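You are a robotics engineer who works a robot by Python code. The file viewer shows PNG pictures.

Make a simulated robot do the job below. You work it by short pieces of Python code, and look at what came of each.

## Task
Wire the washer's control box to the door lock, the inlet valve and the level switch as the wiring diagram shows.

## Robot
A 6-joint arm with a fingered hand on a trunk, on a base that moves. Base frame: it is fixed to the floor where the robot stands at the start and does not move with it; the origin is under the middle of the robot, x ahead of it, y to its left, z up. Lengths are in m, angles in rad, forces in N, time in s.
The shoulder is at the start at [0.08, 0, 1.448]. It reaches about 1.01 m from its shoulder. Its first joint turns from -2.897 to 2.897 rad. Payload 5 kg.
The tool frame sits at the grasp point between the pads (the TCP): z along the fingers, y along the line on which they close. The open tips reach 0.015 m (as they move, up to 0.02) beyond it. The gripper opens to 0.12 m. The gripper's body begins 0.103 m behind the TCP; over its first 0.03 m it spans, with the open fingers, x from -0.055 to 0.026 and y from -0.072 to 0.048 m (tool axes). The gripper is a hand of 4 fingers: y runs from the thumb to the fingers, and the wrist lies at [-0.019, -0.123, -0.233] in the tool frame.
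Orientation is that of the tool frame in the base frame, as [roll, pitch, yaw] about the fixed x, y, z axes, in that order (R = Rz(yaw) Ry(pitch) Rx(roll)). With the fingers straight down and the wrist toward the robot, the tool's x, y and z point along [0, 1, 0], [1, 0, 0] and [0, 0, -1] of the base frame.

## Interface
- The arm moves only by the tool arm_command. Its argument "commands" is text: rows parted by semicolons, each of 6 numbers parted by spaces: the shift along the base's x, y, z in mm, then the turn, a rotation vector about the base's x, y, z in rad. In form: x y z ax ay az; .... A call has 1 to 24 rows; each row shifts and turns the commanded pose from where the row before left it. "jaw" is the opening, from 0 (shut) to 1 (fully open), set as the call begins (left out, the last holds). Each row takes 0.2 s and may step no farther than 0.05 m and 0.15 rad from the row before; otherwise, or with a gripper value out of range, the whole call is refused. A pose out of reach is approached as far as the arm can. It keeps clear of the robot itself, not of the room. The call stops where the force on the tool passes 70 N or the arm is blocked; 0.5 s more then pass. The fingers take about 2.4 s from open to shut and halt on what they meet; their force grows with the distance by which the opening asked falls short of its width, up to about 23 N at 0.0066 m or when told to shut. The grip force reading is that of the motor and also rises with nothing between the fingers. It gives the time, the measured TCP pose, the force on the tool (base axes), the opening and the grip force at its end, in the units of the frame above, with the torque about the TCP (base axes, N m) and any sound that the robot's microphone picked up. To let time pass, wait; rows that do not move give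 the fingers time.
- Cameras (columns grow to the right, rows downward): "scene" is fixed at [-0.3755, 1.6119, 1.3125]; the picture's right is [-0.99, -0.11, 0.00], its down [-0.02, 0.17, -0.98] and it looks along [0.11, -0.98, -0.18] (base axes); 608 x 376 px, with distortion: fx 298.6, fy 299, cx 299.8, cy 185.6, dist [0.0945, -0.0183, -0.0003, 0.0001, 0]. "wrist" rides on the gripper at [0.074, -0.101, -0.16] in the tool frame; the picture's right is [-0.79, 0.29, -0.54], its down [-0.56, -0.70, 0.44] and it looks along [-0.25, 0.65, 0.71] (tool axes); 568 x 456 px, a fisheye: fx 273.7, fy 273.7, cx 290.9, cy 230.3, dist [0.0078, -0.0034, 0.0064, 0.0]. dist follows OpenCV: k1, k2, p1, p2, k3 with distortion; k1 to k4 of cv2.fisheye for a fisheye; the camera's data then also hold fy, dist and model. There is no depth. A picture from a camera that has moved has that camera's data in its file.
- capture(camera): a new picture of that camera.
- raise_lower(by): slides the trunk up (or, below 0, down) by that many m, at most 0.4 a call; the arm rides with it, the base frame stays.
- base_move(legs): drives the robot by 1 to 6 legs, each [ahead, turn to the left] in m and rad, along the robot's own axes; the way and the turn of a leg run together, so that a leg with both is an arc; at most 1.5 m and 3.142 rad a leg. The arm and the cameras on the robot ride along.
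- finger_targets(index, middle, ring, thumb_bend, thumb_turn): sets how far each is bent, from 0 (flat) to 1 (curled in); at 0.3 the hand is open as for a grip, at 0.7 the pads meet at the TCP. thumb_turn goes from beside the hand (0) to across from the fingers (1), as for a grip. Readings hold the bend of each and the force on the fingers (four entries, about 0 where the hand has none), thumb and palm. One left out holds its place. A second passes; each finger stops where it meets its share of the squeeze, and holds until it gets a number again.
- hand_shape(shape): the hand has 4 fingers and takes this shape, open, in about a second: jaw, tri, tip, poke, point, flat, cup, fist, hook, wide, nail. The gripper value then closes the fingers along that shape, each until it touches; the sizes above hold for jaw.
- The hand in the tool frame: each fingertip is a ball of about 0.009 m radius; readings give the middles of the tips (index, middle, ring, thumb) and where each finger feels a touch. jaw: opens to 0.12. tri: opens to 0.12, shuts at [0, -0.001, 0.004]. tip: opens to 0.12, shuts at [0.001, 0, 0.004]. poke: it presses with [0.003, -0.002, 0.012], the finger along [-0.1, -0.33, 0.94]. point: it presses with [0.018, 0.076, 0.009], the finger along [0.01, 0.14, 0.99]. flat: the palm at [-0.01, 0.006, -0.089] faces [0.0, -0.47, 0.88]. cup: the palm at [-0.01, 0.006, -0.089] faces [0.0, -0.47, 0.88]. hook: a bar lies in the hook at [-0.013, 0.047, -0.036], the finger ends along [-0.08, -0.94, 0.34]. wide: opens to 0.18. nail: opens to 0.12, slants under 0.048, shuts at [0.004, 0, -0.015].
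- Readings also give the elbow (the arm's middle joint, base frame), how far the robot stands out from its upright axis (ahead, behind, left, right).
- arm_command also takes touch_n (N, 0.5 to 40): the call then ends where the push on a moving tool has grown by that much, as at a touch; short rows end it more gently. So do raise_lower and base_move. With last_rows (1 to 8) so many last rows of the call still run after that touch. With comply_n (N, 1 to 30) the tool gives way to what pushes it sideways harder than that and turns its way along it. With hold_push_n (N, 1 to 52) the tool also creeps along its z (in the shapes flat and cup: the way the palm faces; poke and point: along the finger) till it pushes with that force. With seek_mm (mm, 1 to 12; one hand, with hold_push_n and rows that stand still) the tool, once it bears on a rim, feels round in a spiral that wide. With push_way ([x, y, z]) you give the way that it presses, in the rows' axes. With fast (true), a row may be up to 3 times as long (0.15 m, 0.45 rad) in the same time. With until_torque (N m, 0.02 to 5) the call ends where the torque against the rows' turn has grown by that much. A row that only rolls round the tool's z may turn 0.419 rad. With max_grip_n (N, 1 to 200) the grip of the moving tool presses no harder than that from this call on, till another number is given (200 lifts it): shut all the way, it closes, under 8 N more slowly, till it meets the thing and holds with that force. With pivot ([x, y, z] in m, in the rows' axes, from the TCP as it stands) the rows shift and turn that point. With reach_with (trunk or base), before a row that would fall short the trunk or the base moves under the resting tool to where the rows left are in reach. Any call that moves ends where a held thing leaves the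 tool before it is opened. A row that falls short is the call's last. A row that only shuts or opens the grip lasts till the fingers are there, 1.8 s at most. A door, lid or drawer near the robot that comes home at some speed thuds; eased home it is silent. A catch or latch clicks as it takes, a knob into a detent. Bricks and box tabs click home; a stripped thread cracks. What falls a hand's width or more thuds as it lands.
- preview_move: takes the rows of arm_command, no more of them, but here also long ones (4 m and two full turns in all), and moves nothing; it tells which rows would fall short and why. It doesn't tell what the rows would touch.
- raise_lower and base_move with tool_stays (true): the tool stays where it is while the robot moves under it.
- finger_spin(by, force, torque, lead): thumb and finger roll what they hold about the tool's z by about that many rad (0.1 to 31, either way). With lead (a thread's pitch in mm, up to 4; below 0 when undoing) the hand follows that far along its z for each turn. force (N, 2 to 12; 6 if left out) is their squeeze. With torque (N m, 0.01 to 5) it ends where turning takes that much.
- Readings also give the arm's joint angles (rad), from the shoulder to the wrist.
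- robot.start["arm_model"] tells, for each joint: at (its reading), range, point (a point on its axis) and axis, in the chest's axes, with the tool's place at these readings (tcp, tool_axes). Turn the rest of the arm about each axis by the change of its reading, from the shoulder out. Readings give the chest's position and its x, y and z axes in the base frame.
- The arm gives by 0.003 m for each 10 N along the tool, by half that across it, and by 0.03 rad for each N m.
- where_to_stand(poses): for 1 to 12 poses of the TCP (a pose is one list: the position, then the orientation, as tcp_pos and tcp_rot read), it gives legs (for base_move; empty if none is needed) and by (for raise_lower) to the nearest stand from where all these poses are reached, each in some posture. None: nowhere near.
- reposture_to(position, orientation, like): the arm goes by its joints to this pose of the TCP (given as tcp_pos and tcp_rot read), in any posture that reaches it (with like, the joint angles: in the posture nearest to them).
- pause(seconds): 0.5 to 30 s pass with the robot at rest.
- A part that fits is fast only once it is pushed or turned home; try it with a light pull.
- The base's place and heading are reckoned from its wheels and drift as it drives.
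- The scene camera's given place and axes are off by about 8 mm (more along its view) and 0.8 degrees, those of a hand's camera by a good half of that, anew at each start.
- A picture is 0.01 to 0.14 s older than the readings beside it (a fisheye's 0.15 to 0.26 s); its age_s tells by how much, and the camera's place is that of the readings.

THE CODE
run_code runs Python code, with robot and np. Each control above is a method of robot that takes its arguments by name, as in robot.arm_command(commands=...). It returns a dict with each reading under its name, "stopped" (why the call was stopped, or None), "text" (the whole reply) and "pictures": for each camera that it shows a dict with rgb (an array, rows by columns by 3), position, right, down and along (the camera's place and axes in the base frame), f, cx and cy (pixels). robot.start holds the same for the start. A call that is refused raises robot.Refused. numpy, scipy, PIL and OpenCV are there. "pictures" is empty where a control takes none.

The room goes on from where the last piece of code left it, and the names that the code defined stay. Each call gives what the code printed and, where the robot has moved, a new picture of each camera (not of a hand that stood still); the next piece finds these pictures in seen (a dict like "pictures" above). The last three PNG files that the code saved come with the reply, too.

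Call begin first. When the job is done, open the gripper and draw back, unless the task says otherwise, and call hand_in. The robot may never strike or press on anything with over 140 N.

Request:
begin()

```text
The code runs in /workdir/runs/start0.
time: 0.0
tcp_pos: [0.4921, -0.3362, 1.1282]
tcp_rot: [-3.141, -0.001, 1.571]
force: [-0.4, 0.2, -0.1]
ft_torque: [0.03, -0.01, 0.01]
finger_gap: 0.1197
grasp_force: 0.0
shape: jaw
bend: [0.3, 0.3, 0.3, 0.3, 0.97]
finger forces: [0.0, 0.0, 0.0, 0.0, 0.0, 0.0]
fingertips: [[0.0082, 0.0681, 0.0041], [-0.0132, 0.0692, 0.0048], [-0.0366, 0.0688, -0.0003], [-0.0001, -0.0688, 0.0023]]
joint angles: [0.888, 0.496, 0.0, 2.019, 0.541, -2.009, -0.525]
elbow: [0.2266, -0.1763, 1.1078]
trunk travel left (down, up): [-0.727, 0.113]
robot x, y, heading: [-0.002, -0.0001, -0.001]
stands out: [0.584, 0.296, 0.338, 0.41]
chest position: [-0.0004, 0.0, 1.4479]
chest axes: [[1.0, 0.0, -0.0001], [0.0, 1.0, 0.0001], [0.0001, -0.0001, 1.0]]
at 0 s; pictures: scene, wrist
```

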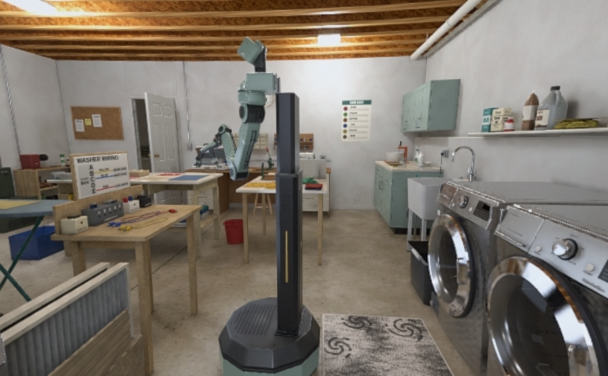

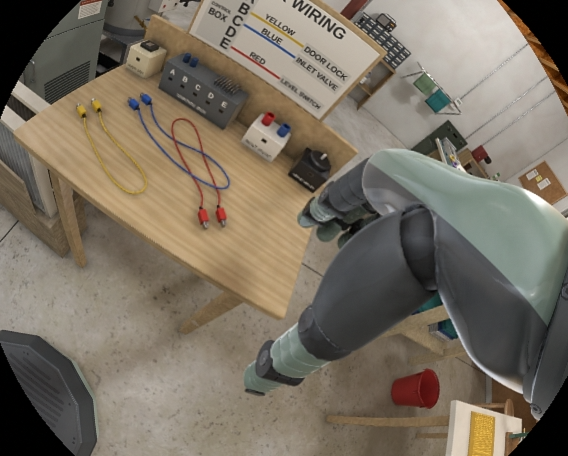

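```python
import numpy as np, cv2, json
from PIL import Image
s=robot.start
for k,v in s.items():
    if k!='pictures': print(k, v)
for c,p in s['pictures'].items():
    print(c,{k:v for k,v in p.items() if k!='rgb'})
def save(rgb,name,scale=2,box=None):
    im=Image.fromarray(np.asarray(rgb).astype(np.uint8))
    if box: im=im.crop(box)
    im=im.resize((int(im.width*scale),int(im.height*scale)),Image.LANCZOS)
    im.save(name)
save(s['pictures']['wrist']['rgb'],'w.png',4,(40,0,400,260))
save(s['pictures']['scene']['rgb'],'s.png',6,(30,130,240,280))
```

```text
stopped None
text time: 0.0
tcp_pos: [0.4921, -0.3362, 1.1282]
tcp_rot: [-3.141, -0.001, 1.571]
force: [-0.4, 0.2, -0.1]
ft_torque: [0.03, -0.01, 0.01]
finger_gap: 0.1197
grasp_force: 0.0
shape: jaw
bend: [0.3, 0.3, 0.3, 0.3, 0.97]
finger forces: [0.0, 0.0, 0.0, 0.0, 0.0, 0.0]
fingertips: [[0.0082, 0.0681, 0.0041], [-0.0132, 0.0692, 0.0048], [-0.0366, 0.0688, -0.0003], [-0.0001, -0.0688, 0.0023]]
joint angles: [0.888, 0.496, 0.0, 2.019, 0.541, -2.009, -0.525]
elbow: [0.2266, -0.1763, 1.1078]
trunk travel left (down, up): [-0.727, 0.113]
robot x, y, heading: [-0.002, -0.0001, -0.001]
stands out: [0.584, 0.296, 0.338, 0.41]
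chest position: [-0.0004, 0.0, 1.4479]
chest axes: [[1.0, 0.0, -0.0001], [0.0, 1.0, 0.0001], [0.0001, -0.0001, 1.0]]
time 0.0
tcp_pos [0.4921, -0.3362, 1.1282]
tcp_rot [-3.141, -0.001, 1.571]
force [-0.4, 0.2, -0.1]
ft_torque [0.03, -0.01, 0.01]
finger_gap 0.1197
grasp_force 0.0
shape jaw
bend [0.3, 0.3, 0.3, 0.3, 0.97]
finger forces [0.0, 0.0, 0.0, 0.0, 0.0, 0.0]
fingertips [[0.0082, 0.0681, 0.0041], [-0.0132, 0.0692, 0.0048], [-0.0366, 0.0688, -0.0003], [-0.0001, -0.0688, 0.0023]]
joint angles [0.888, 0.496, 0.0, 2.019, 0.541, -2.009, -0.525]
elbow [0.2266, -0.1763, 1.1078]
trunk travel left (down, up) [-0.727, 0.113]
robot x, y, heading [-0.002, -0.0001, -0.001]
stands out [0.584, 0.296, 0.338, 0.41]
chest position [-0.0004, 0.0, 1.4479]
chest axes [[1.0, 0.0, -0.0001], [0.0, 1.0, 0.0001], [0.0001, -0.0001, 1.0]]
arm_model {'at': [0.88785, 0.4955, 0.0, 2.02004, 0.54175, -2.0094, -0.52587], 'range': [[-2.86234, 2.86234], [-1.15192, 2.16421], [0.0, 0.0], [0.03491, 2.56563], [-2.86234, 2.86234], [-2.00713, 2.00713], [-3.00197, 3.00197]], 'point': [[0.0799, 0.0002, 0.1051], [0.0799, 0.0002, 0.0001], [0.1166, -0.0449, -0.1074], [0.2236, -0.1765, -0.3396], [0.2836, -0.2502, -0.2741], [0.369, -0.3552, -0.0868], [0.4112, -0.3552, -0.1427]], 'axis': [[0.0001, -0.0001, -1.0], [-0.7757, -0.6311, 0.0], [0.0, 0.0, 0.0], [-0.7757, -0.6311, 0.0], [0.3697, -0.4543, 0.8105], [-0.4009, -0.8649, -0.302], [0.6019, -0.0001, -0.7986]], 'slides': [False, False, False, False, False, False, False], 'tcp': [0.492, -0.3358, -0.3198], 'tool_axes': [[0.0001, 1.0, -0.0001], [1.0, -0.0001, 0.0], [0.0, -0.0001, -1.0]]}
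scene {'position': array([-0.3755,  1.6119,  1.3125]), 'right': array([-0.9935, -0.1142,  0.    ]), 'down': array([-0.02  ,  0.174 , -0.9845]), 'along': array([ 0.1124, -0.9781, -0.1751]), 'f': 298.6, 'cx': 299.8, 'cy': 185.6, 'fy': 299.0, 'dist': array([ 0.0945, -0.0183, -0.0003,  0.0001,  0.    ]), 'model': 'radial', 'age_s': 0.052}
wrist {'position': array([ 0.3915, -0.2616,  1.2878]), 'right': array([ 0.2894, -0.789 ,  0.542 ]), 'down': array([-0.7   , -0.5606, -0.4424]), 'along': array([ 0.6529, -0.2513, -0.7146]), 'f': 273.7, 'cx': 290.9, 'cy': 230.3, 'fy': 273.7, 'dist': array([ 0.0078, -0.0034,  0.0064,  0.    ]), 'model': 'fisheye', 'age_s': 0.195}
at 0 s; pictures: w.png, s.png
```

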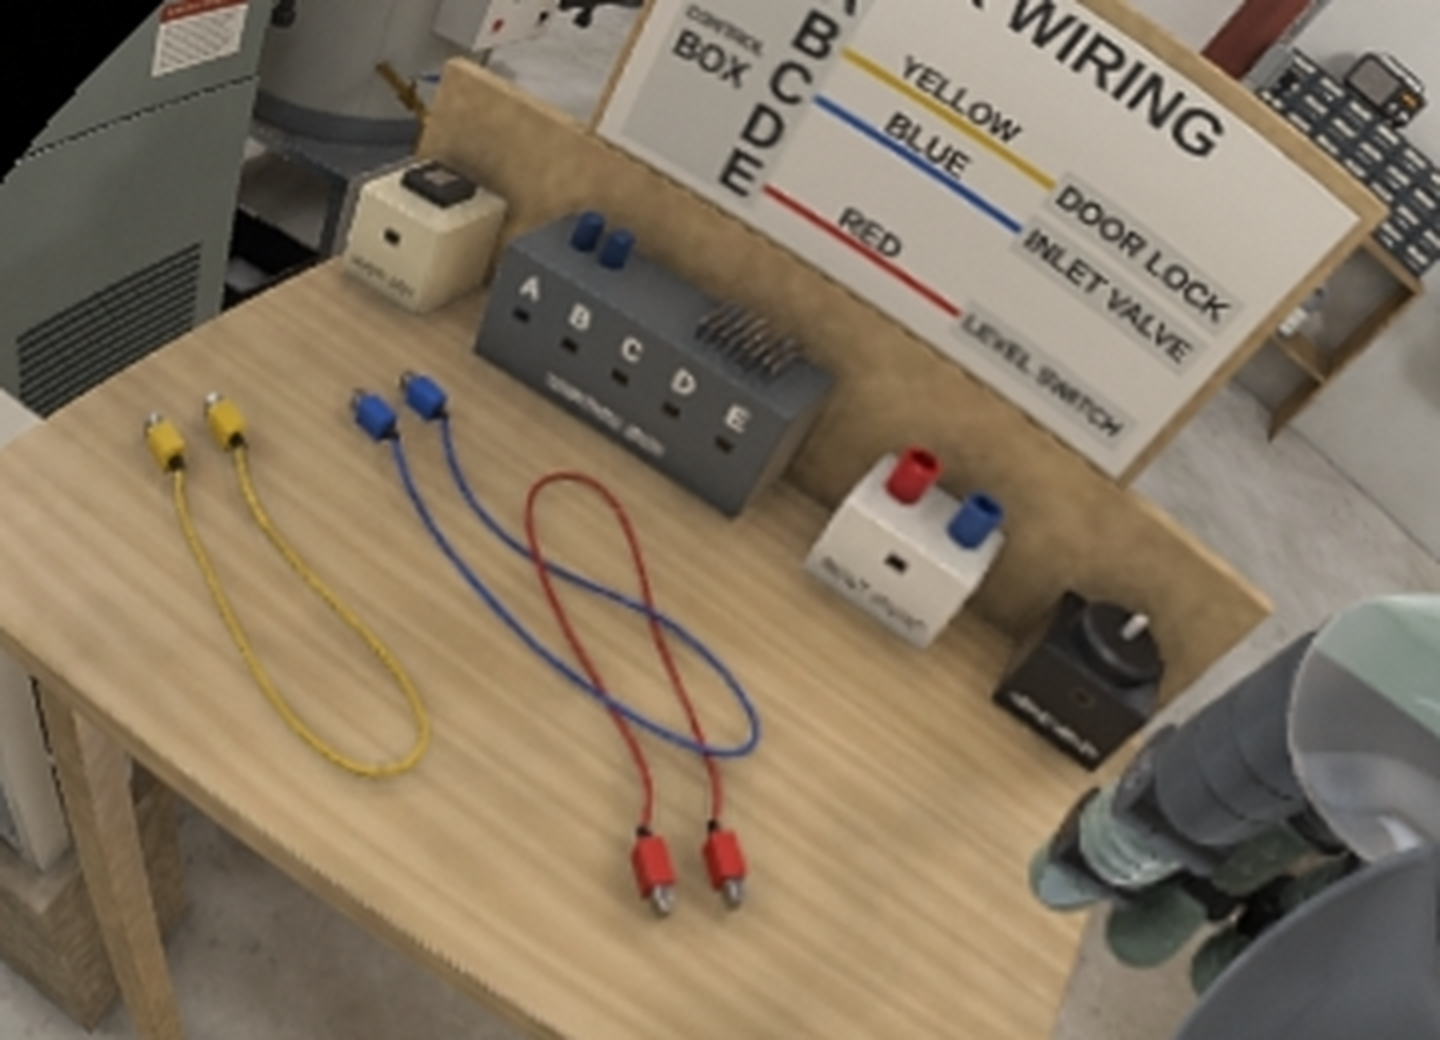

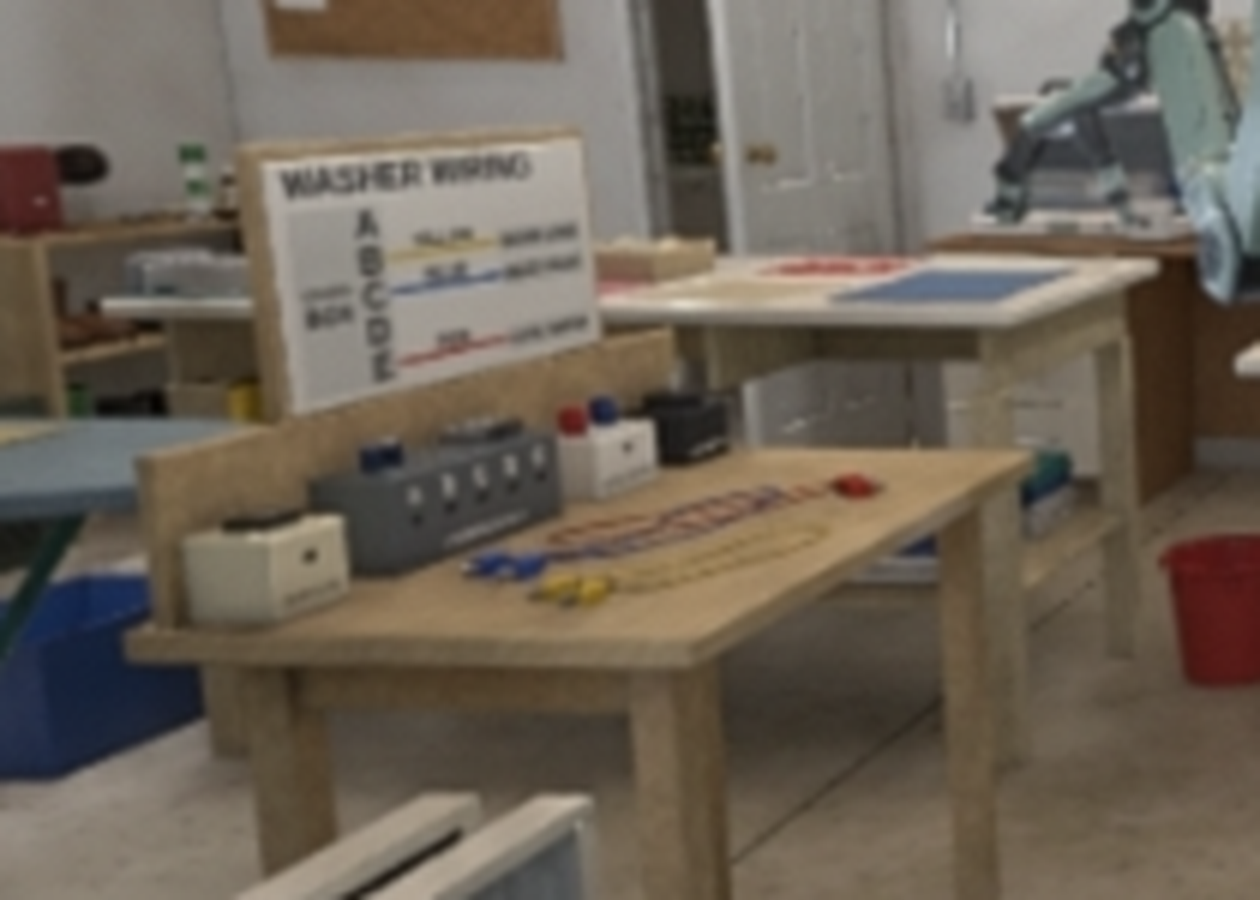

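```python
from scipy.spatial.transform import Rotation as Rot
def camR(p): return np.stack([p['right'],p['down'],p['along']],1)
def Kof(p): return np.array([[p['f'],0,p['cx']],[0,p['fy'],p['cy']],[0,0,1.]])
def ray(p,uv):
    uv=np.array(uv,float).reshape(-1,1,2)
    if p['model']=='fisheye':
        x=(uv[:,0,0]-p['cx'])/p['f']; y=(uv[:,0,1]-p['cy'])/p['fy']
        td=np.hypot(x,y); th=td.copy(); k=p['dist']
        for _ in range(10):
            th=td/(1+k[0]*th**2+k[1]*th**4+k[2]*th**6+k[3]*th**8)
        s_=np.sin(th)/np.maximum(td,1e-9)
        d=np.stack([x*s_,y*s_,np.cos(th)],1)
    else:
        n=cv2.undistortPoints(uv,Kof(p),np.array(p['dist'])).reshape(-1,2)
        d=np.c_[n,np.ones(len(n))]; d/=np.linalg.norm(d,axis=1)[:,None]
    d=d@camR(p).T
    return d[0] if len(d)==1 else d
def proj(p,X):
    X=np.array(X,float).reshape(-1,3)
    c=(X-p['position'])@camR(p)
    if p['model']=='fisheye':
        r=np.hypot(c[:,0],c[:,1]); th=np.arctan2(r,c[:,2]); k=p['dist']
        td=th*(1+k[0]*th**2+k[1]*th**4+k[2]*th**6+k[3]*th**8)
        uv=np.stack([p['cx']+p['f']*td*c[:,0]/np.maximum(r,1e-12),p['cy']+p['fy']*td*c[:,1]/np.maximum(r,1e-12)],1)
    else:
        uv=cv2.projectPoints(c,np.zeros(3),np.zeros(3),Kof(p),np.array(p['dist']))[0].reshape(-1,2)
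    return uv[0] if len(uv)==1 else uv
def tri(obs):
    A=np.zeros((3,3));b=np.zeros(3)
    for p,uv in obs:
        d=ray(p,uv);M=np.eye(3)-np.outer(d,d);A+=M;b+=M@p['position']
    X=np.linalg.solve(A,b)
    return X,[np.round(proj(p,X)-uv,1) for p,uv in obs]
def onz(p,uv,z):
    d=ray(p,uv); return p['position']+d*(z-p['position'][2])/d[2]
W0=s['pictures']['wrist'];S0=s['pictures']['scene']
w=lambda x,y:(40+x/4-.5+.125,y/4-.5+.125)
sc=lambda x,y:(30+x/6-.5,130+y/6-.5)
np.set_printoptions(precision=4,suppress=True)
for n,a,b in [('doorlock sock',w(392,237),sc(310,555)),('A',w(521,315),sc(416,521)),('E',w(724,443),sc(541,478)),('inlet',w(896,562),sc(628,446)),('red',w(690,860),sc(855,486)),('yel',w(166,443),sc(590,590)),('corner',(285,318),sc(1030,455)),('corner2',(15,131),sc(695,650))]:
    print(n,tri([(W0,a),(S0,b)]))
```

```text
doorlock sock (array([0.9536, 0.1798, 0.8526]), [array([-2.5,  5.7]), array([-2.4, -2.6])])
A (array([0.9591, 0.0595, 0.8496]), [array([-2.9,  6.4]), array([-2.5, -2.6])])
E (array([ 0.9672, -0.1109,  0.8475]), [array([-3.4,  7. ]), array([-2.5, -2.5])])
inlet (array([ 0.9712, -0.2501,  0.8474]), [array([-3.4,  6.9]), array([-2.3, -2.3])])
red (array([ 0.7214, -0.258 ,  0.7986]), [array([-2.5,  7.9]), array([-2.5, -1.3])])
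yel (array([0.732 , 0.1485, 0.8124]), [array([-2.4,  6.6]), array([-2.6, -1.9])])
corner (array([ 0.6305, -0.514 ,  0.7661]), [array([-0.5,  3.6]), array([-1.1, -0.2])])
corner2 (array([0.5875, 0.2338, 0.792 ]), [array([-2.9,  8.8]), array([-3.8, -2. ])])
at 0 s; pictures: none, as the robot has not moved
```

```python
AM=s['arm_model']
q0=np.array(AM['at']);PT=np.array(AM['point']);AX=np.array(AM['axis']);RNG=np.array(AM['range'])
T0p=np.array(AM['tcp']);T0R=np.array(AM['tool_axes']).T
def fk(q,allp=False):
    R=np.eye(3);t=np.zeros(3);pts=[];axs=[]
    for i in range(7):
        pts.append(R@PT[i]+t);axs.append(R@AX[i])
        if i==2: continue
        Ri=Rot.from_rotvec(AX[i]/np.linalg.norm(AX[i])*(q[i]-q0[i])).as_matrix()
        t=t+R@(PT[i]-Ri@PT[i]);R=R@Ri
    if allp: return R@T0p+t,R@T0R,np.array(pts),np.array(axs)
    return R@T0p+t,R@T0R
IDX=[0,1,3,4,5,6]
def ik(p,R,qi,it=60):
    q=np.array(qi,float).copy()
    for _ in range(it):
        pp,RR,pts,axs=fk(q,True)
        e=np.r_[p-pp,0.3*Rot.from_matrix(R@RR.T).as_rotvec()]
        if np.linalg.norm(e)<1e-4: break
        J=np.array([np.r_[np.cross(axs[i],pp-pts[i]),0.3*axs[i]] for i in IDX]).T
        dq=np.linalg.solve(J.T@J+1e-4*np.eye(6),J.T@e)
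        m=np.abs(dq).max()
        if m>0.4:dq*=0.4/m
        q[IDX]+=dq;q=np.clip(q,RNG[:,0],RNG[:,1])
    return q,np.linalg.norm(e)
def ikall(p,R,n=20):
    rs=np.random.RandomState(0);out=[]
    for _ in range(n):
        q,e=ik(p,R,rs.uniform(RNG[:,0],RNG[:,1])*np.array([.4,.7,1,1,1,1,1]))
        if e<1e-3 and not any(np.abs(q-o).max()<0.05 for o in out): out.append(q)
    return out
for sh in ['tip','nail','tri']:
    r=robot.hand_shape(shape=sh)
    print(sh,r['fingertips'],r['bend'],r['finger_gap'])
    for j in [0.35,0.15]:
        r=robot.arm_command(commands='0 0 0 0 0 0',jaw=j)
        print('  ',j,r['fingertips'],r['bend'],r['finger_gap'])
    save(r['pictures']['wrist']['rgb'],sh+'.png',2)
print(r['text'])
```

```text
tip [[0.0011, 0.0634, 0.0055], [-0.0113, -0.0042, -0.0489], [-0.0332, -0.0078, -0.0634], [-0.0003, -0.0699, 0.0028]] [0.32, 0.9, 0.94, 0.3, 0.97] 0.1161
   0.35 [[0.0005, 0.0298, 0.0041], [-0.0121, -0.0041, -0.0562], [-0.033, -0.0083, -0.0645], [-0.0002, -0.03, 0.0028]] [0.56, 0.93, 0.95, 0.56, 1.0] 0.0427
   0.15 [[0.0015, 0.0169, 0.0042], [-0.0116, -0.0046, -0.0561], [-0.0336, -0.0087, -0.066], [-0.0003, -0.0182, 0.0038]] [0.63, 0.93, 0.95, 0.65, 1.0] 0.0155
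Traceback (most recent call last):
  File "code3", line 39, in <module>
    save(r['pictures']['wrist']['rgb'],sh+'.png',2)
         ~~~~~~~~~~~~~^^^^^^^^^
KeyError: 'wrist'
at 4 s; pictures: scene, wrist
```

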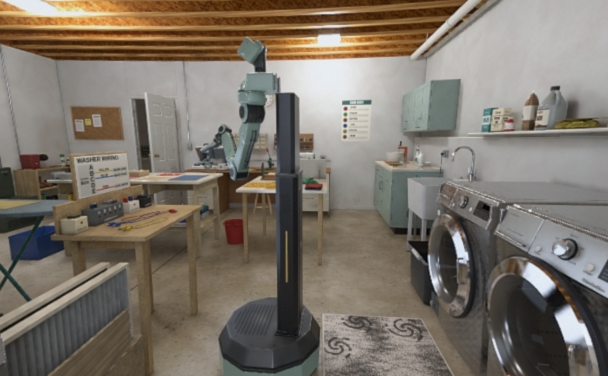

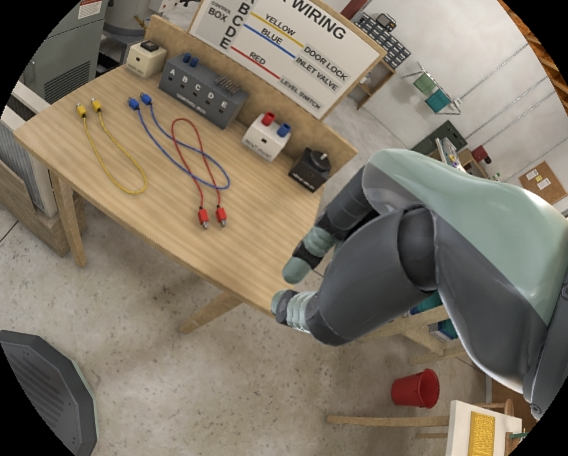

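```python
print(r['text'])
for sh in ['nail','tri','jaw']:
    r=robot.hand_shape(shape=sh)
    print(sh,r['fingertips'],r['bend'],r['finger_gap'])
    for j in [0.35,0.15]:
        r=robot.arm_command(commands='0 0 0 0 0 0',jaw=j)
        print('  ',j,r['fingertips'],r['bend'],r['finger_gap'])
    c=robot.capture(camera='wrist')
    save(c['pictures']['wrist']['rgb'],sh+'.png',2,(200,130,568,456))
print(c.keys())
```

```text
time: 4.5
tcp_pos: [0.4921, -0.3362, 1.1282]
tcp_rot: [-3.141, -0.001, 1.571]
force: [-0.4, 0.1, 0.0]
mean force: [0.11, -0.09, -0.25]
ft_torque: [-0.01, -0.01, -0.07]
finger_gap: 0.0155
grasp_force: 0.0
shape: tip
bend: [0.63, 0.93, 0.95, 0.65, 1.0]
finger forces: [0.0, 0.0, 0.1, 0.0, 0.1, 0.0]
fingertips: [[0.0015, 0.0169, 0.0042], [-0.0116, -0.0046, -0.0561], [-0.0336, -0.0087, -0.066], [-0.0003, -0.0182, 0.0038]]
joint angles: [0.888, 0.496, 0.0, 2.019, 0.541, -2.009, -0.525]
elbow: [0.2266, -0.1763, 1.1078]
joints allow a turn about the tool's z of: [1.222, 0.0]
trunk travel left (down, up): [-0.727, 0.113]
robot x, y, heading: [-0.002, -0.0001, -0.001]
stands out: [0.543, 0.296, 0.338, 0.41]
chest position: [-0.0004, 0.0, 1.4479]
chest axes: [[1.0, 0.0, 0.0], [0.0, 1.0, 0.0001], [0.0, -0.0001, 1.0]]
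nail [[0.0007, 0.0668, 0.0042], [-0.0116, -0.0046, -0.0561], [-0.0332, -0.0077, -0.065], [0.0, -0.068, 0.0036]] [0.31, 0.93, 0.95, 0.32, 0.97] 0.1168
   0.35 [[0.0033, 0.0302, -0.0148], [-0.0116, -0.0046, -0.0561], [-0.0332, -0.0077, -0.065], [0.0031, -0.0308, -0.0168]] [0.66, 0.93, 0.95, 0.48, 1.0] 0.0415
   0.15 [[0.0047, 0.0173, -0.0149], [-0.0117, -0.0041, -0.0562], [-0.0336, -0.0079, -0.0659], [0.0024, -0.019, -0.017]] [0.73, 0.93, 0.95, 0.48, 1.0] 0.0194
tri [[0.0101, 0.0653, 0.0053], [-0.0124, 0.0629, 0.0043], [-0.0336, -0.0079, -0.0659], [0.0009, -0.0662, 0.0034]] [0.32, 0.34, 0.95, 0.34, 0.98] 0.1104
   0.35 [[0.0113, 0.0296, 0.0046], [-0.0106, 0.0297, 0.0056], [-0.0329, -0.0081, -0.0643], [0.0006, -0.0307, 0.0037]] [0.56, 0.56, 0.95, 0.56, 1.0] 0.0407
   0.15 [[0.0114, 0.0175, 0.0053], [-0.0111, 0.019, 0.0047], [-0.0329, -0.0081, -0.0643], [-0.0004, -0.0186, 0.0031]] [0.64, 0.64, 0.95, 0.64, 1.0] 0.0173
jaw [[0.0076, 0.0669, 0.0035], [-0.0138, 0.0643, 0.0058], [-0.0365, 0.0648, 0.0016], [0.0, -0.0684, 0.0033]] [0.31, 0.33, 0.34, 0.34, 0.98] 0.1118
   0.35 [[0.0078, 0.0297, 0.005], [-0.0143, 0.0291, 0.0051], [-0.0348, 0.031, 0.0001], [-0.0002, -0.0302, 0.0019]] [0.56, 0.56, 0.56, 0.56, 1.0] 0.041
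   0.15 [[0.0081, 0.0158, 0.0048], [-0.0147, 0.0167, 0.005], [-0.0345, 0.0174, -0.0002], [0.0002, -0.0177, 0.0034]] [0.65, 0.64, 0.64, 0.64, 1.0] 0.0169
dict_keys(['stopped', 'text', 'taken', 'pictures'])
at 18 s; pictures: scene, wrist, nail.png, tri.png, jaw.png
```

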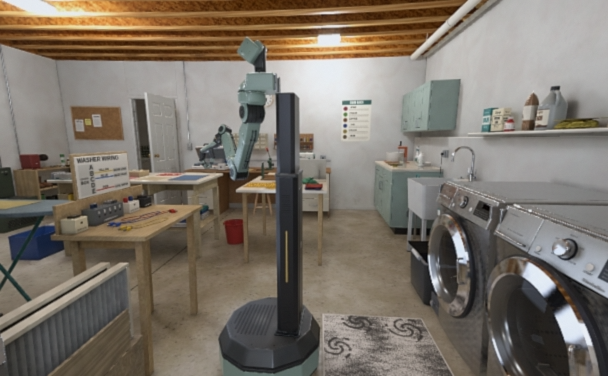

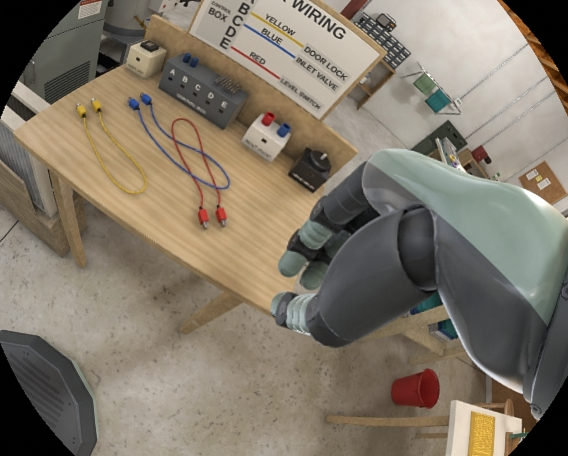

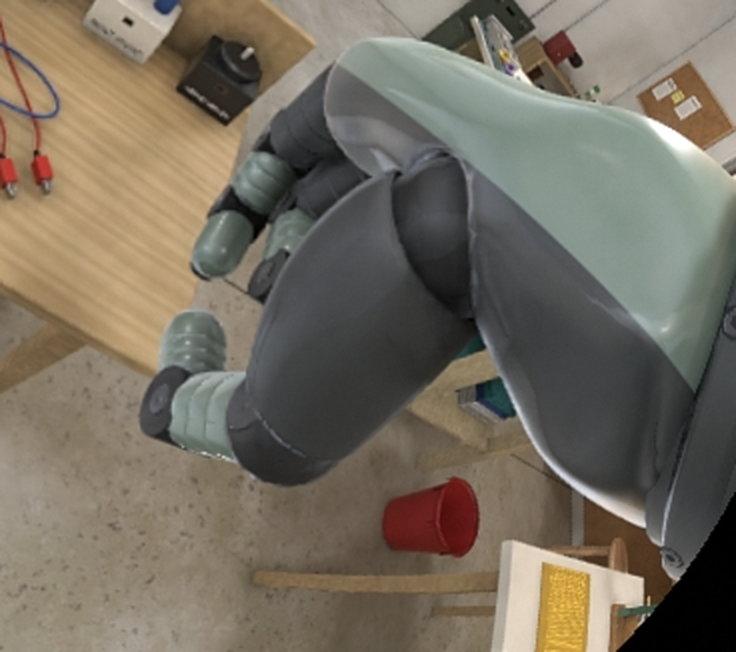

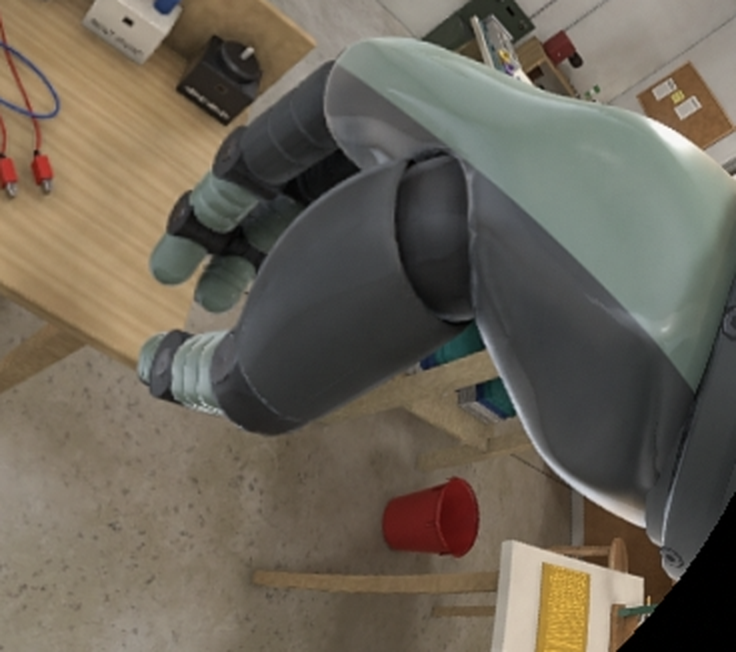

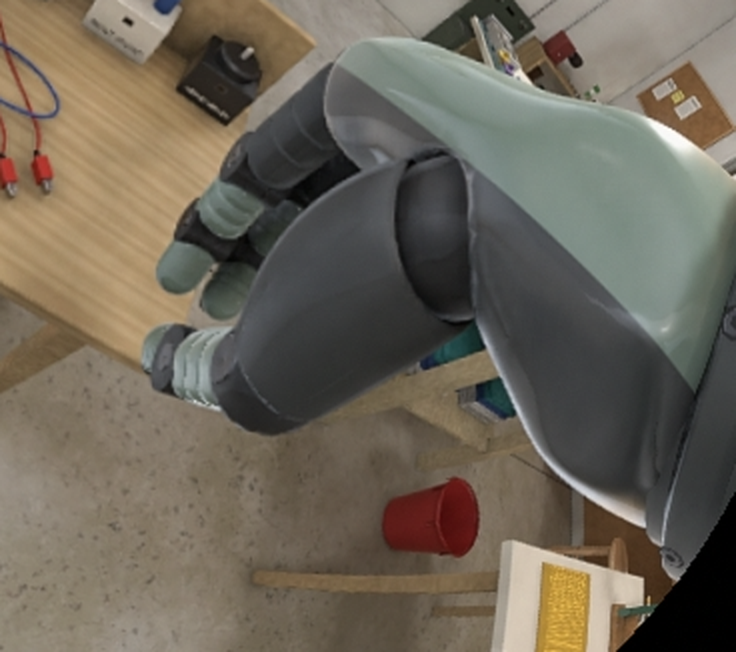

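```python
zt=0.79
for n,a,b in [('y1',w(152,417),w(177,465)),('y2',w(212,398),w(236,443)),('b1',w(358,394),w(391,434)),('b2',w(407,378),w(441,415)),('r1',w(664,908),w(642,832)),('r2',w(736,902),w(715,825))]:
    A=onz(W0,a,zt+.008);B=onz(W0,b,zt+.008);print(n,A,B,np.linalg.norm(A-B),np.degrees(np.arctan2(*(A-B)[[1,0]])))
for n,a in [('c1',(285,318)),('c2',(15,131)),('lockBL',w(343,280)),('lockBR',w(418,312)),('boxBL',w(474,350)),('boxBR',w(735,518)),('inBL',w(805,572)),('inBR',w(922,648)),('lvBL',w(993,697)),('lvBR',w(1090,770))]:
    print(n,onz(W0,a,zt))
def RA(psi,th,opt='A'):
    psi=np.radians(psi);th=np.radians(th)
    d=np.array([np.cos(psi),np.sin(psi),0]);up=np.array([0,0,1.])
    z=d*np.sin(th)-up*np.cos(th);x=d*np.cos(th)+up*np.sin(th)
    if opt=='B':x=-x
    return np.stack([x,np.cross(z,x),z],1)
for ch in [(0.2,-0.1,1.448),(0.2,-0.1,1.25)]:
  for opt in 'AB':
    for th in [0,30]:
        print(ch,opt,th)
        for P,psi in [((0.93,0.18,.85),0),((0.93,-0.4,.85),0),((0.73,0.15,.8),60),((0.72,-0.26,.8),-125)]:
            print('   ',P,[list(np.round(q,2)[IDX].tolist()) for q in ikall(np.array(P)-ch,RA(psi,th,opt),12)])
```

```text
y1 [0.7713 0.2016 0.798 ] [0.7538 0.1543 0.798 ] 0.05042815453595929 69.79023465566478
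y2 [0.8121 0.188  0.798 ] [0.7941 0.1427 0.798 ] 0.04874406419372209 68.44461651701754
b1 [0.889  0.1234 0.798 ] [0.8761 0.0788 0.798 ] 0.046397223767951766 73.82422847965945
b2 [0.9287 0.1135 0.798 ] [0.9174 0.0698 0.798 ] 0.04512805277230424 75.47121247119536
r1 [ 0.7074 -0.2558  0.798 ] [ 0.7395 -0.2224  0.798 ] 0.046313671398334366 -133.77747641856527
r2 [ 0.7369 -0.2864  0.798 ] [ 0.7721 -0.2529  0.798 ] 0.04855499069904474 -136.3773173013334
c1 [ 0.6276 -0.5008  0.79  ]
c2 [0.6087 0.2539 0.79  ]
lockBL [0.988  0.2405 0.79  ]
lockBR [1.0046 0.1724 0.79  ]
boxBL [1.0035 0.1116 0.79  ]
boxBR [ 1.0137 -0.1314  0.79  ]
inBL [ 1.0099 -0.1965  0.79  ]
inBR [ 1.0185 -0.2973  0.79  ]
lvBL [ 1.0223 -0.3609  0.79  ]
lvBR [ 1.0231 -0.4527  0.79  ]
(0.2, -0.1, 1.448) A 0
    (0.93, 0.18, 0.85) []
    (0.93, -0.4, 0.85) [[0.27, 0.92, 0.32, 2.45, 1.14, -1.58], [0.27, 1.02, 0.1, -0.73, -1.05, 1.65], [0.27, 0.92, 0.32, -0.69, -1.14, 1.56]]
    (0.73, 0.15, 0.8) [[-0.72, 0.16, 1.47, 2.53, 1.42, -1.87], [-0.72, 0.16, 1.47, -0.61, -1.42, 1.28]]
    (0.72, -0.26, 0.8) [[0.37, 0.62, 0.76, 0.16, -2.0, -2.88]]
(0.2, -0.1, 1.448) A 30
    (0.93, 0.18, 0.85) []
    (0.93, -0.4, 0.85) [[0.33, 0.44, 1.08, 2.56, 0.92, -1.51], [0.33, 0.44, 1.08, -0.58, -0.92, 1.63]]
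    (0.73, 0.15, 0.8) [[-0.62, -0.09, 1.64, 2.63, 0.89, -1.63], [-0.62, -0.09, 1.64, -0.51, -0.89, 1.51]]
    (0.72, -0.26, 0.8) []
(0.2, -0.1, 1.448) B 0
    (0.93, 0.18, 0.85) []
    (0.93, -0.4, 0.85) []
    (0.73, 0.15, 0.8) [[-0.35, 0.66, 0.67, -2.65, 1.76, 0.86], [-0.35, 0.66, 0.67, 0.49, -1.76, -2.28]]
    (0.72, -0.26, 0.8) [[0.31, -0.09, 1.75, -0.21, -1.05, 0.35]]
(0.2, -0.1, 1.448) B 30
    (0.93, 0.18, 0.85) [[-0.28, 0.51, 1.02, -2.53, 0.96, 1.46], [-0.28, 0.51, 1.02, 0.61, -0.96, -1.68]]
    (0.93, -0.4, 0.85) []
    (0.73, 0.15, 0.8) [[-0.2, 0.37, 1.11, -2.36, 1.69, 0.56], [-0.2, 0.37, 1.11, 0.78, -1.69, -2.59]]
    (0.72, -0.26, 0.8) [[0.02, 0.04, 1.55, 2.38, 1.31, -2.63], [0.02, 0.04, 1.55, -0.76, -1.3, 0.51]]
(0.2, -0.1, 1.25) A 0
    (0.93, 0.18, 0.85) []
    (0.93, -0.4, 0.85) [[0.27, 0.82, 1.11, 2.52, 1.7, -2.0], [0.27, 0.82, 1.11, -0.62, -1.7, 1.14]]
    (0.73, 0.15, 0.8) [[-0.72, 0.27, 1.92, -0.64, -1.88, 0.95]]
    (0.72, -0.26, 0.8) []
(0.2, -0.1, 1.25) A 30
    (0.93, 0.18, 0.85) [[-0.66, 0.79, 1.04, 2.31, 1.81, -0.95], [-0.66, 0.79, 1.04, -0.83, -1.81, 2.2]]
    (0.93, -0.4, 0.85) [[0.33, 0.5, 1.57, 2.68, 1.4, -1.81], [0.33, 0.5, 1.57, -0.46, -1.4, 1.34]]
    (0.73, 0.15, 0.8) [[-0.62, -0.02, 2.15, 2.75, 1.42, -1.91], [-0.62, -0.02, 2.15, -0.39, -1.42, 1.23]]
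    (0.72, -0.26, 0.8) []
(0.2, -0.1, 1.25) B 0
    (0.93, 0.18, 0.85) [[-0.23, 0.93, 0.89, -2.51, 1.64, 1.9], [-0.23, 0.93, 0.89, 0.63, -1.64, -1.24]]
    (0.93, -0.4, 0.85) []
    (0.73, 0.15, 0.8) []
    (0.72, -0.26, 0.8) [[0.31, 0.05, 2.22, -0.18, -1.64, 0.23]]
(0.2, -0.1, 1.25) B 30
    (0.93, 0.18, 0.85) [[-0.28, 0.58, 1.49, -2.65, 1.42, 1.76], [-0.28, 0.58, 1.49, 0.49, -1.42, -1.38]]
    (0.93, -0.4, 0.85) [[0.66, 0.95, 0.79, -2.32, 1.74, 0.88], [0.66, 0.94, 0.79, 0.82, -1.74, -2.26]]
    (0.73, 0.15, 0.8) []
    (0.72, -0.26, 0.8) [[0.02, 0.14, 2.03, -0.74, -1.73, 0.12]]
at 18 s; pictures: none, as the robot has not moved
```

```python
r=robot.hand_shape(shape='tip')
r=robot.base_move(legs=[[0.25,0]])
print(r['text'])
LAST=r
def pose(r=None):
    r=r or LAST
    return np.array(r['tcp_pos']),Rot.from_euler('xyz',r['tcp_rot']).as_matrix()
def brief(r):
    p,R=pose(r)
    print('t',r['time'],'p',p,'rpy',r['tcp_rot'],'F',r.get('mean force',r['force']),'gap',r['finger_gap'],'gf',r['grasp_force'],'stop',r['stopped'],'q',r['joint angles'], 'snd',[l for l in r['text'].split('\n') if 'sound' in l or 'heard' in l])
def rows_to(p0,R0,p1,R1,step=0.03,astep=0.1):
    dp=p1-p0;rv=Rot.from_matrix(R1@R0.T).as_rotvec()
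    n=int(max(1,np.ceil(np.linalg.norm(dp)/step),np.ceil(np.linalg.norm(rv)/astep)))
    return [np.r_[dp*1000/n,rv/n]]*n
def fmt(rows): return '; '.join(' '.join('%.4f'%v for v in r_) for r_ in rows)
def cmd(rows,**kw):
    global LAST
    LAST=robot.arm_command(commands=fmt(rows),**kw);return LAST
def goto(p1,R1=None,step=0.03,astep=0.1,quiet=False,check=True,**kw):
    p0,R0=pose();p1=np.array(p1,float)
    if R1 is None:R1=R0
    rows=rows_to(p0,R0,p1,R1,step,astep)
    for i in range(0,len(rows),24):
        r=cmd(rows[i:i+24],**kw)
        if r['stopped']:break
    p,R=pose()
    e=np.linalg.norm(p-p1);ea=np.linalg.norm(Rot.from_matrix(R@R1.T).as_rotvec())
    if not quiet: brief(r);print('   err mm',np.round((p-p1)*1000,1),'ang',round(ea,4))
    if check and (r['stopped'] or e>0.01 or ea>0.05): print(r['text']);raise RuntimeError('move short')
    return r
def pathcheck(targets):
    p0,R0=pose();q=np.array(LAST['joint angles']);C=np.array(LAST['chest position']);CR=np.array(LAST['chest axes']).T
    for p1,R1 in targets:
        p1=np.array(p1,float);rv=Rot.from_matrix(R1@R0.T).as_rotvec();worst=0;mn=9
        for t in np.linspace(0,1,15)[1:]:
            q,e=ik(CR.T@(p0+(p1-p0)*t-C),CR.T@Rot.from_rotvec(rv*t).as_matrix()@R0,q);worst=max(worst,e);mn=min(mn,abs(q[5]))
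        print('  to',p1,'q',np.round(q[IDX],2),'worst',round(worst,4),'min|q5|',round(mn,2),'elbow',np.round(C+CR@fk(q,True)[2][3],2))
        p0,R0=p1,R1
VIEWS=[]
def snap(name=None,scale=2):
    c=robot.capture(camera='wrist')['pictures']['wrist'];c=dict(c);c['tcp']=pose();c['r']=LAST
    VIEWS.append(c)
    if name: save(c['rgb'],name+'.png',scale)
    return c
c=snap()
```

```text
time: 21.4
tcp_pos: [0.7362, -0.3378, 1.13]
tcp_rot: [3.14, -0.001, 1.569]
force: [-0.2, 0.4, 0.3]
ft_torque: [-0.03, -0.02, 0.0]
finger_gap: 0.1114
grasp_force: 0.0
shape: tip
bend: [0.32, 0.93, 0.95, 0.33, 0.97]
finger forces: [0.0, 0.1, 0.0, 0.0, 0.0, 0.0]
fingertips: [[0.0002, 0.064, 0.0051], [-0.0118, -0.0041, -0.0566], [-0.0327, -0.0079, -0.0648], [-0.0003, -0.0704, 0.0014]]
joint angles: [0.888, 0.496, 0.0, 2.019, 0.541, -2.011, -0.525]
elbow: [0.4704, -0.1766, 1.1103]
trunk travel left (down, up): [-0.727, 0.113]
robot x, y, heading: [0.2488, -0.0005, -0.004]
stands out: [0.567, 0.296, 0.338, 0.41]
chest position: [0.2451, -0.0017, 1.4492]
chest axes: [[1.0, -0.0019, 0.0012], [0.0019, 1.0, 0.0002], [-0.0012, -0.0002, 1.0]]
at 22 s; pictures: scene, wrist
```

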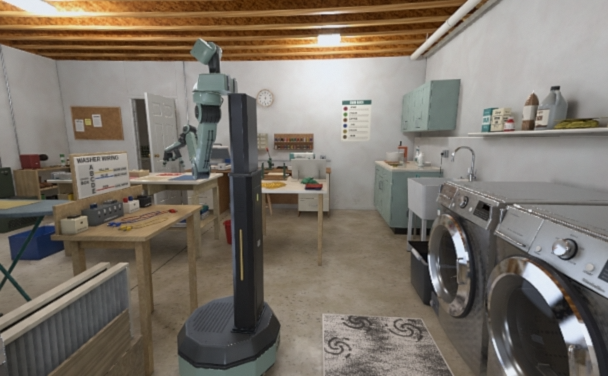

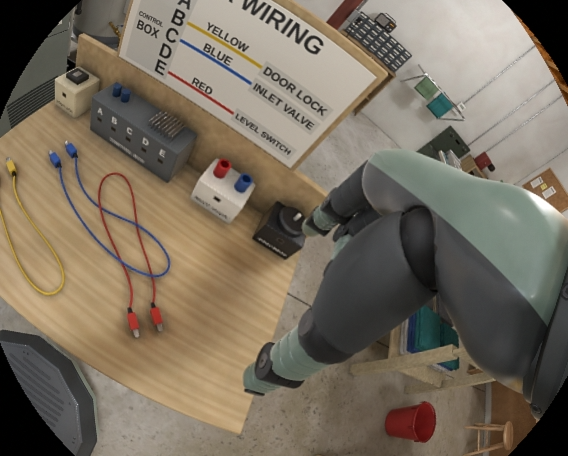

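```python
print(np.round(RA(90,0),2)); print(np.round(pose()[1],2))
def RT(psi,th,lean=0,opt='A'):
    # lean: rotation about base y (fingers toward +x) after RA
    return Rot.from_euler('y',-lean,degrees=True).as_matrix()@RA(psi,th,opt)
V=[((0.78,-0.30,1.03),RT(90,0,20)),((0.82,-0.36,0.97),RT(80,0,25)),((0.82,-0.15,0.97),RT(80,0,25)),((0.82,0.05,0.97),RT(80,0,25)),((0.80,0.12,0.95),RT(60,0,0)),((0.85,0.1,0.97),RT(0,45)),((0.85,-0.1,0.97),RT(0,45)),((0.85,-0.35,0.97),RT(0,45))]
pathcheck(V)
```

```text
[[ 0.  1.  0.]
 [ 1. -0.  0.]
 [ 0.  0. -1.]]
[[ 0.  1.  0.]
 [ 1. -0.  0.]
 [ 0.  0. -1.]]
  to [ 0.78 -0.3   1.03] q [ 0.88  0.16  1.98  0.72 -1.42 -0.72] worst 0.0 min|q5| 1.42 elbow [ 0.39 -0.08  1.05]
  to [ 0.82 -0.36  0.97] q [ 0.9   0.2   1.69  0.76 -1.11 -0.76] worst 0.0001 min|q5| 1.11 elbow [ 0.4  -0.1   1.06]
  to [ 0.82 -0.15  0.97] q [ 0.47 -0.12  2.07  0.39 -0.93 -0.33] worst 0.0 min|q5| 0.93 elbow [0.31 0.   1.04]
  to [0.82 0.05 0.97] q [-0.19 -0.2   2.14 -0.34 -0.91  0.45] worst 0.0 min|q5| 0.86 elbow [ 0.28 -0.01  1.04]
  to [0.8  0.12 0.95] q [-0.44  0.1   1.98 -0.52 -1.67  0.8 ] worst 0.0 min|q5| 0.97 elbow [0.4  0.03 1.05]
  to [0.85 0.1  0.97] q [-0.58  0.1   1.8  -0.95 -1.61  2.23] worst 0.0 min|q5| 1.56 elbow [0.39 0.04 1.05]
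  to [ 0.85 -0.1   0.97] q [-0.07 -0.06  1.98 -0.73 -1.27  1.9 ] worst 0.0 min|q5| 1.27 elbow [ 0.34 -0.    1.04]
  to [ 0.85 -0.35  0.97] q [ 0.58  0.1   1.8  -0.24 -0.96  1.31] worst 0.0 min|q5| 0.96 elbow [ 0.39 -0.04  1.05]
at 22 s; pictures: none, as the robot has not moved
```

```python
for i,(p_,R_) in enumerate(V[:4]):
    goto(p_,R_); snap('v%d'%(len(VIEWS)))
```

```text
t 24.8 p [ 0.7787 -0.3007  1.0287] rpy [2.795, -0.001, 1.566] F [0.0, 0.2, 0.6] gap 0.1114 gf 0.0 stop None q [0.883, 0.162, 0.0, 1.984, 0.712, -1.421, -0.712] snd []
   err mm [-1.3 -0.7 -1.3] ang 0.0055
t 27.1 p [ 0.8234 -0.3619  0.9669] rpy [2.712, -0.072, 1.42] F [0.6, -0.5, -0.4] gap 0.1114 gf 0.2 stop None q [0.895, 0.213, 0.0, 1.672, 0.77, -1.108, -0.768] snd []
   err mm [ 3.4 -1.9 -3.1] ang 0.0079
t 30.1 p [ 0.8212 -0.1477  0.9724] rpy [2.705, -0.069, 1.407] F [1.3, 0.1, 0.3] gap 0.1114 gf 0.0 stop None q [0.463, -0.127, 0.0, 2.08, 0.374, -0.93, -0.316] snd []
   err mm [1.2 2.3 2.4] ang 0.0095
t 32.8 p [0.8171 0.0495 0.9713] rpy [2.717, -0.074, 1.405] F [-0.2, 0.1, 0.2] gap 0.1114 gf 0.2 stop None q [-0.188, -0.201, 0.0, 2.147, -0.342, -0.923, 0.45] snd []
   err mm [-2.9 -0.5  1.3] ang 0.0091
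at 33 s; pictures: scene, wrist, v2.png, v3.png, v4.png
```

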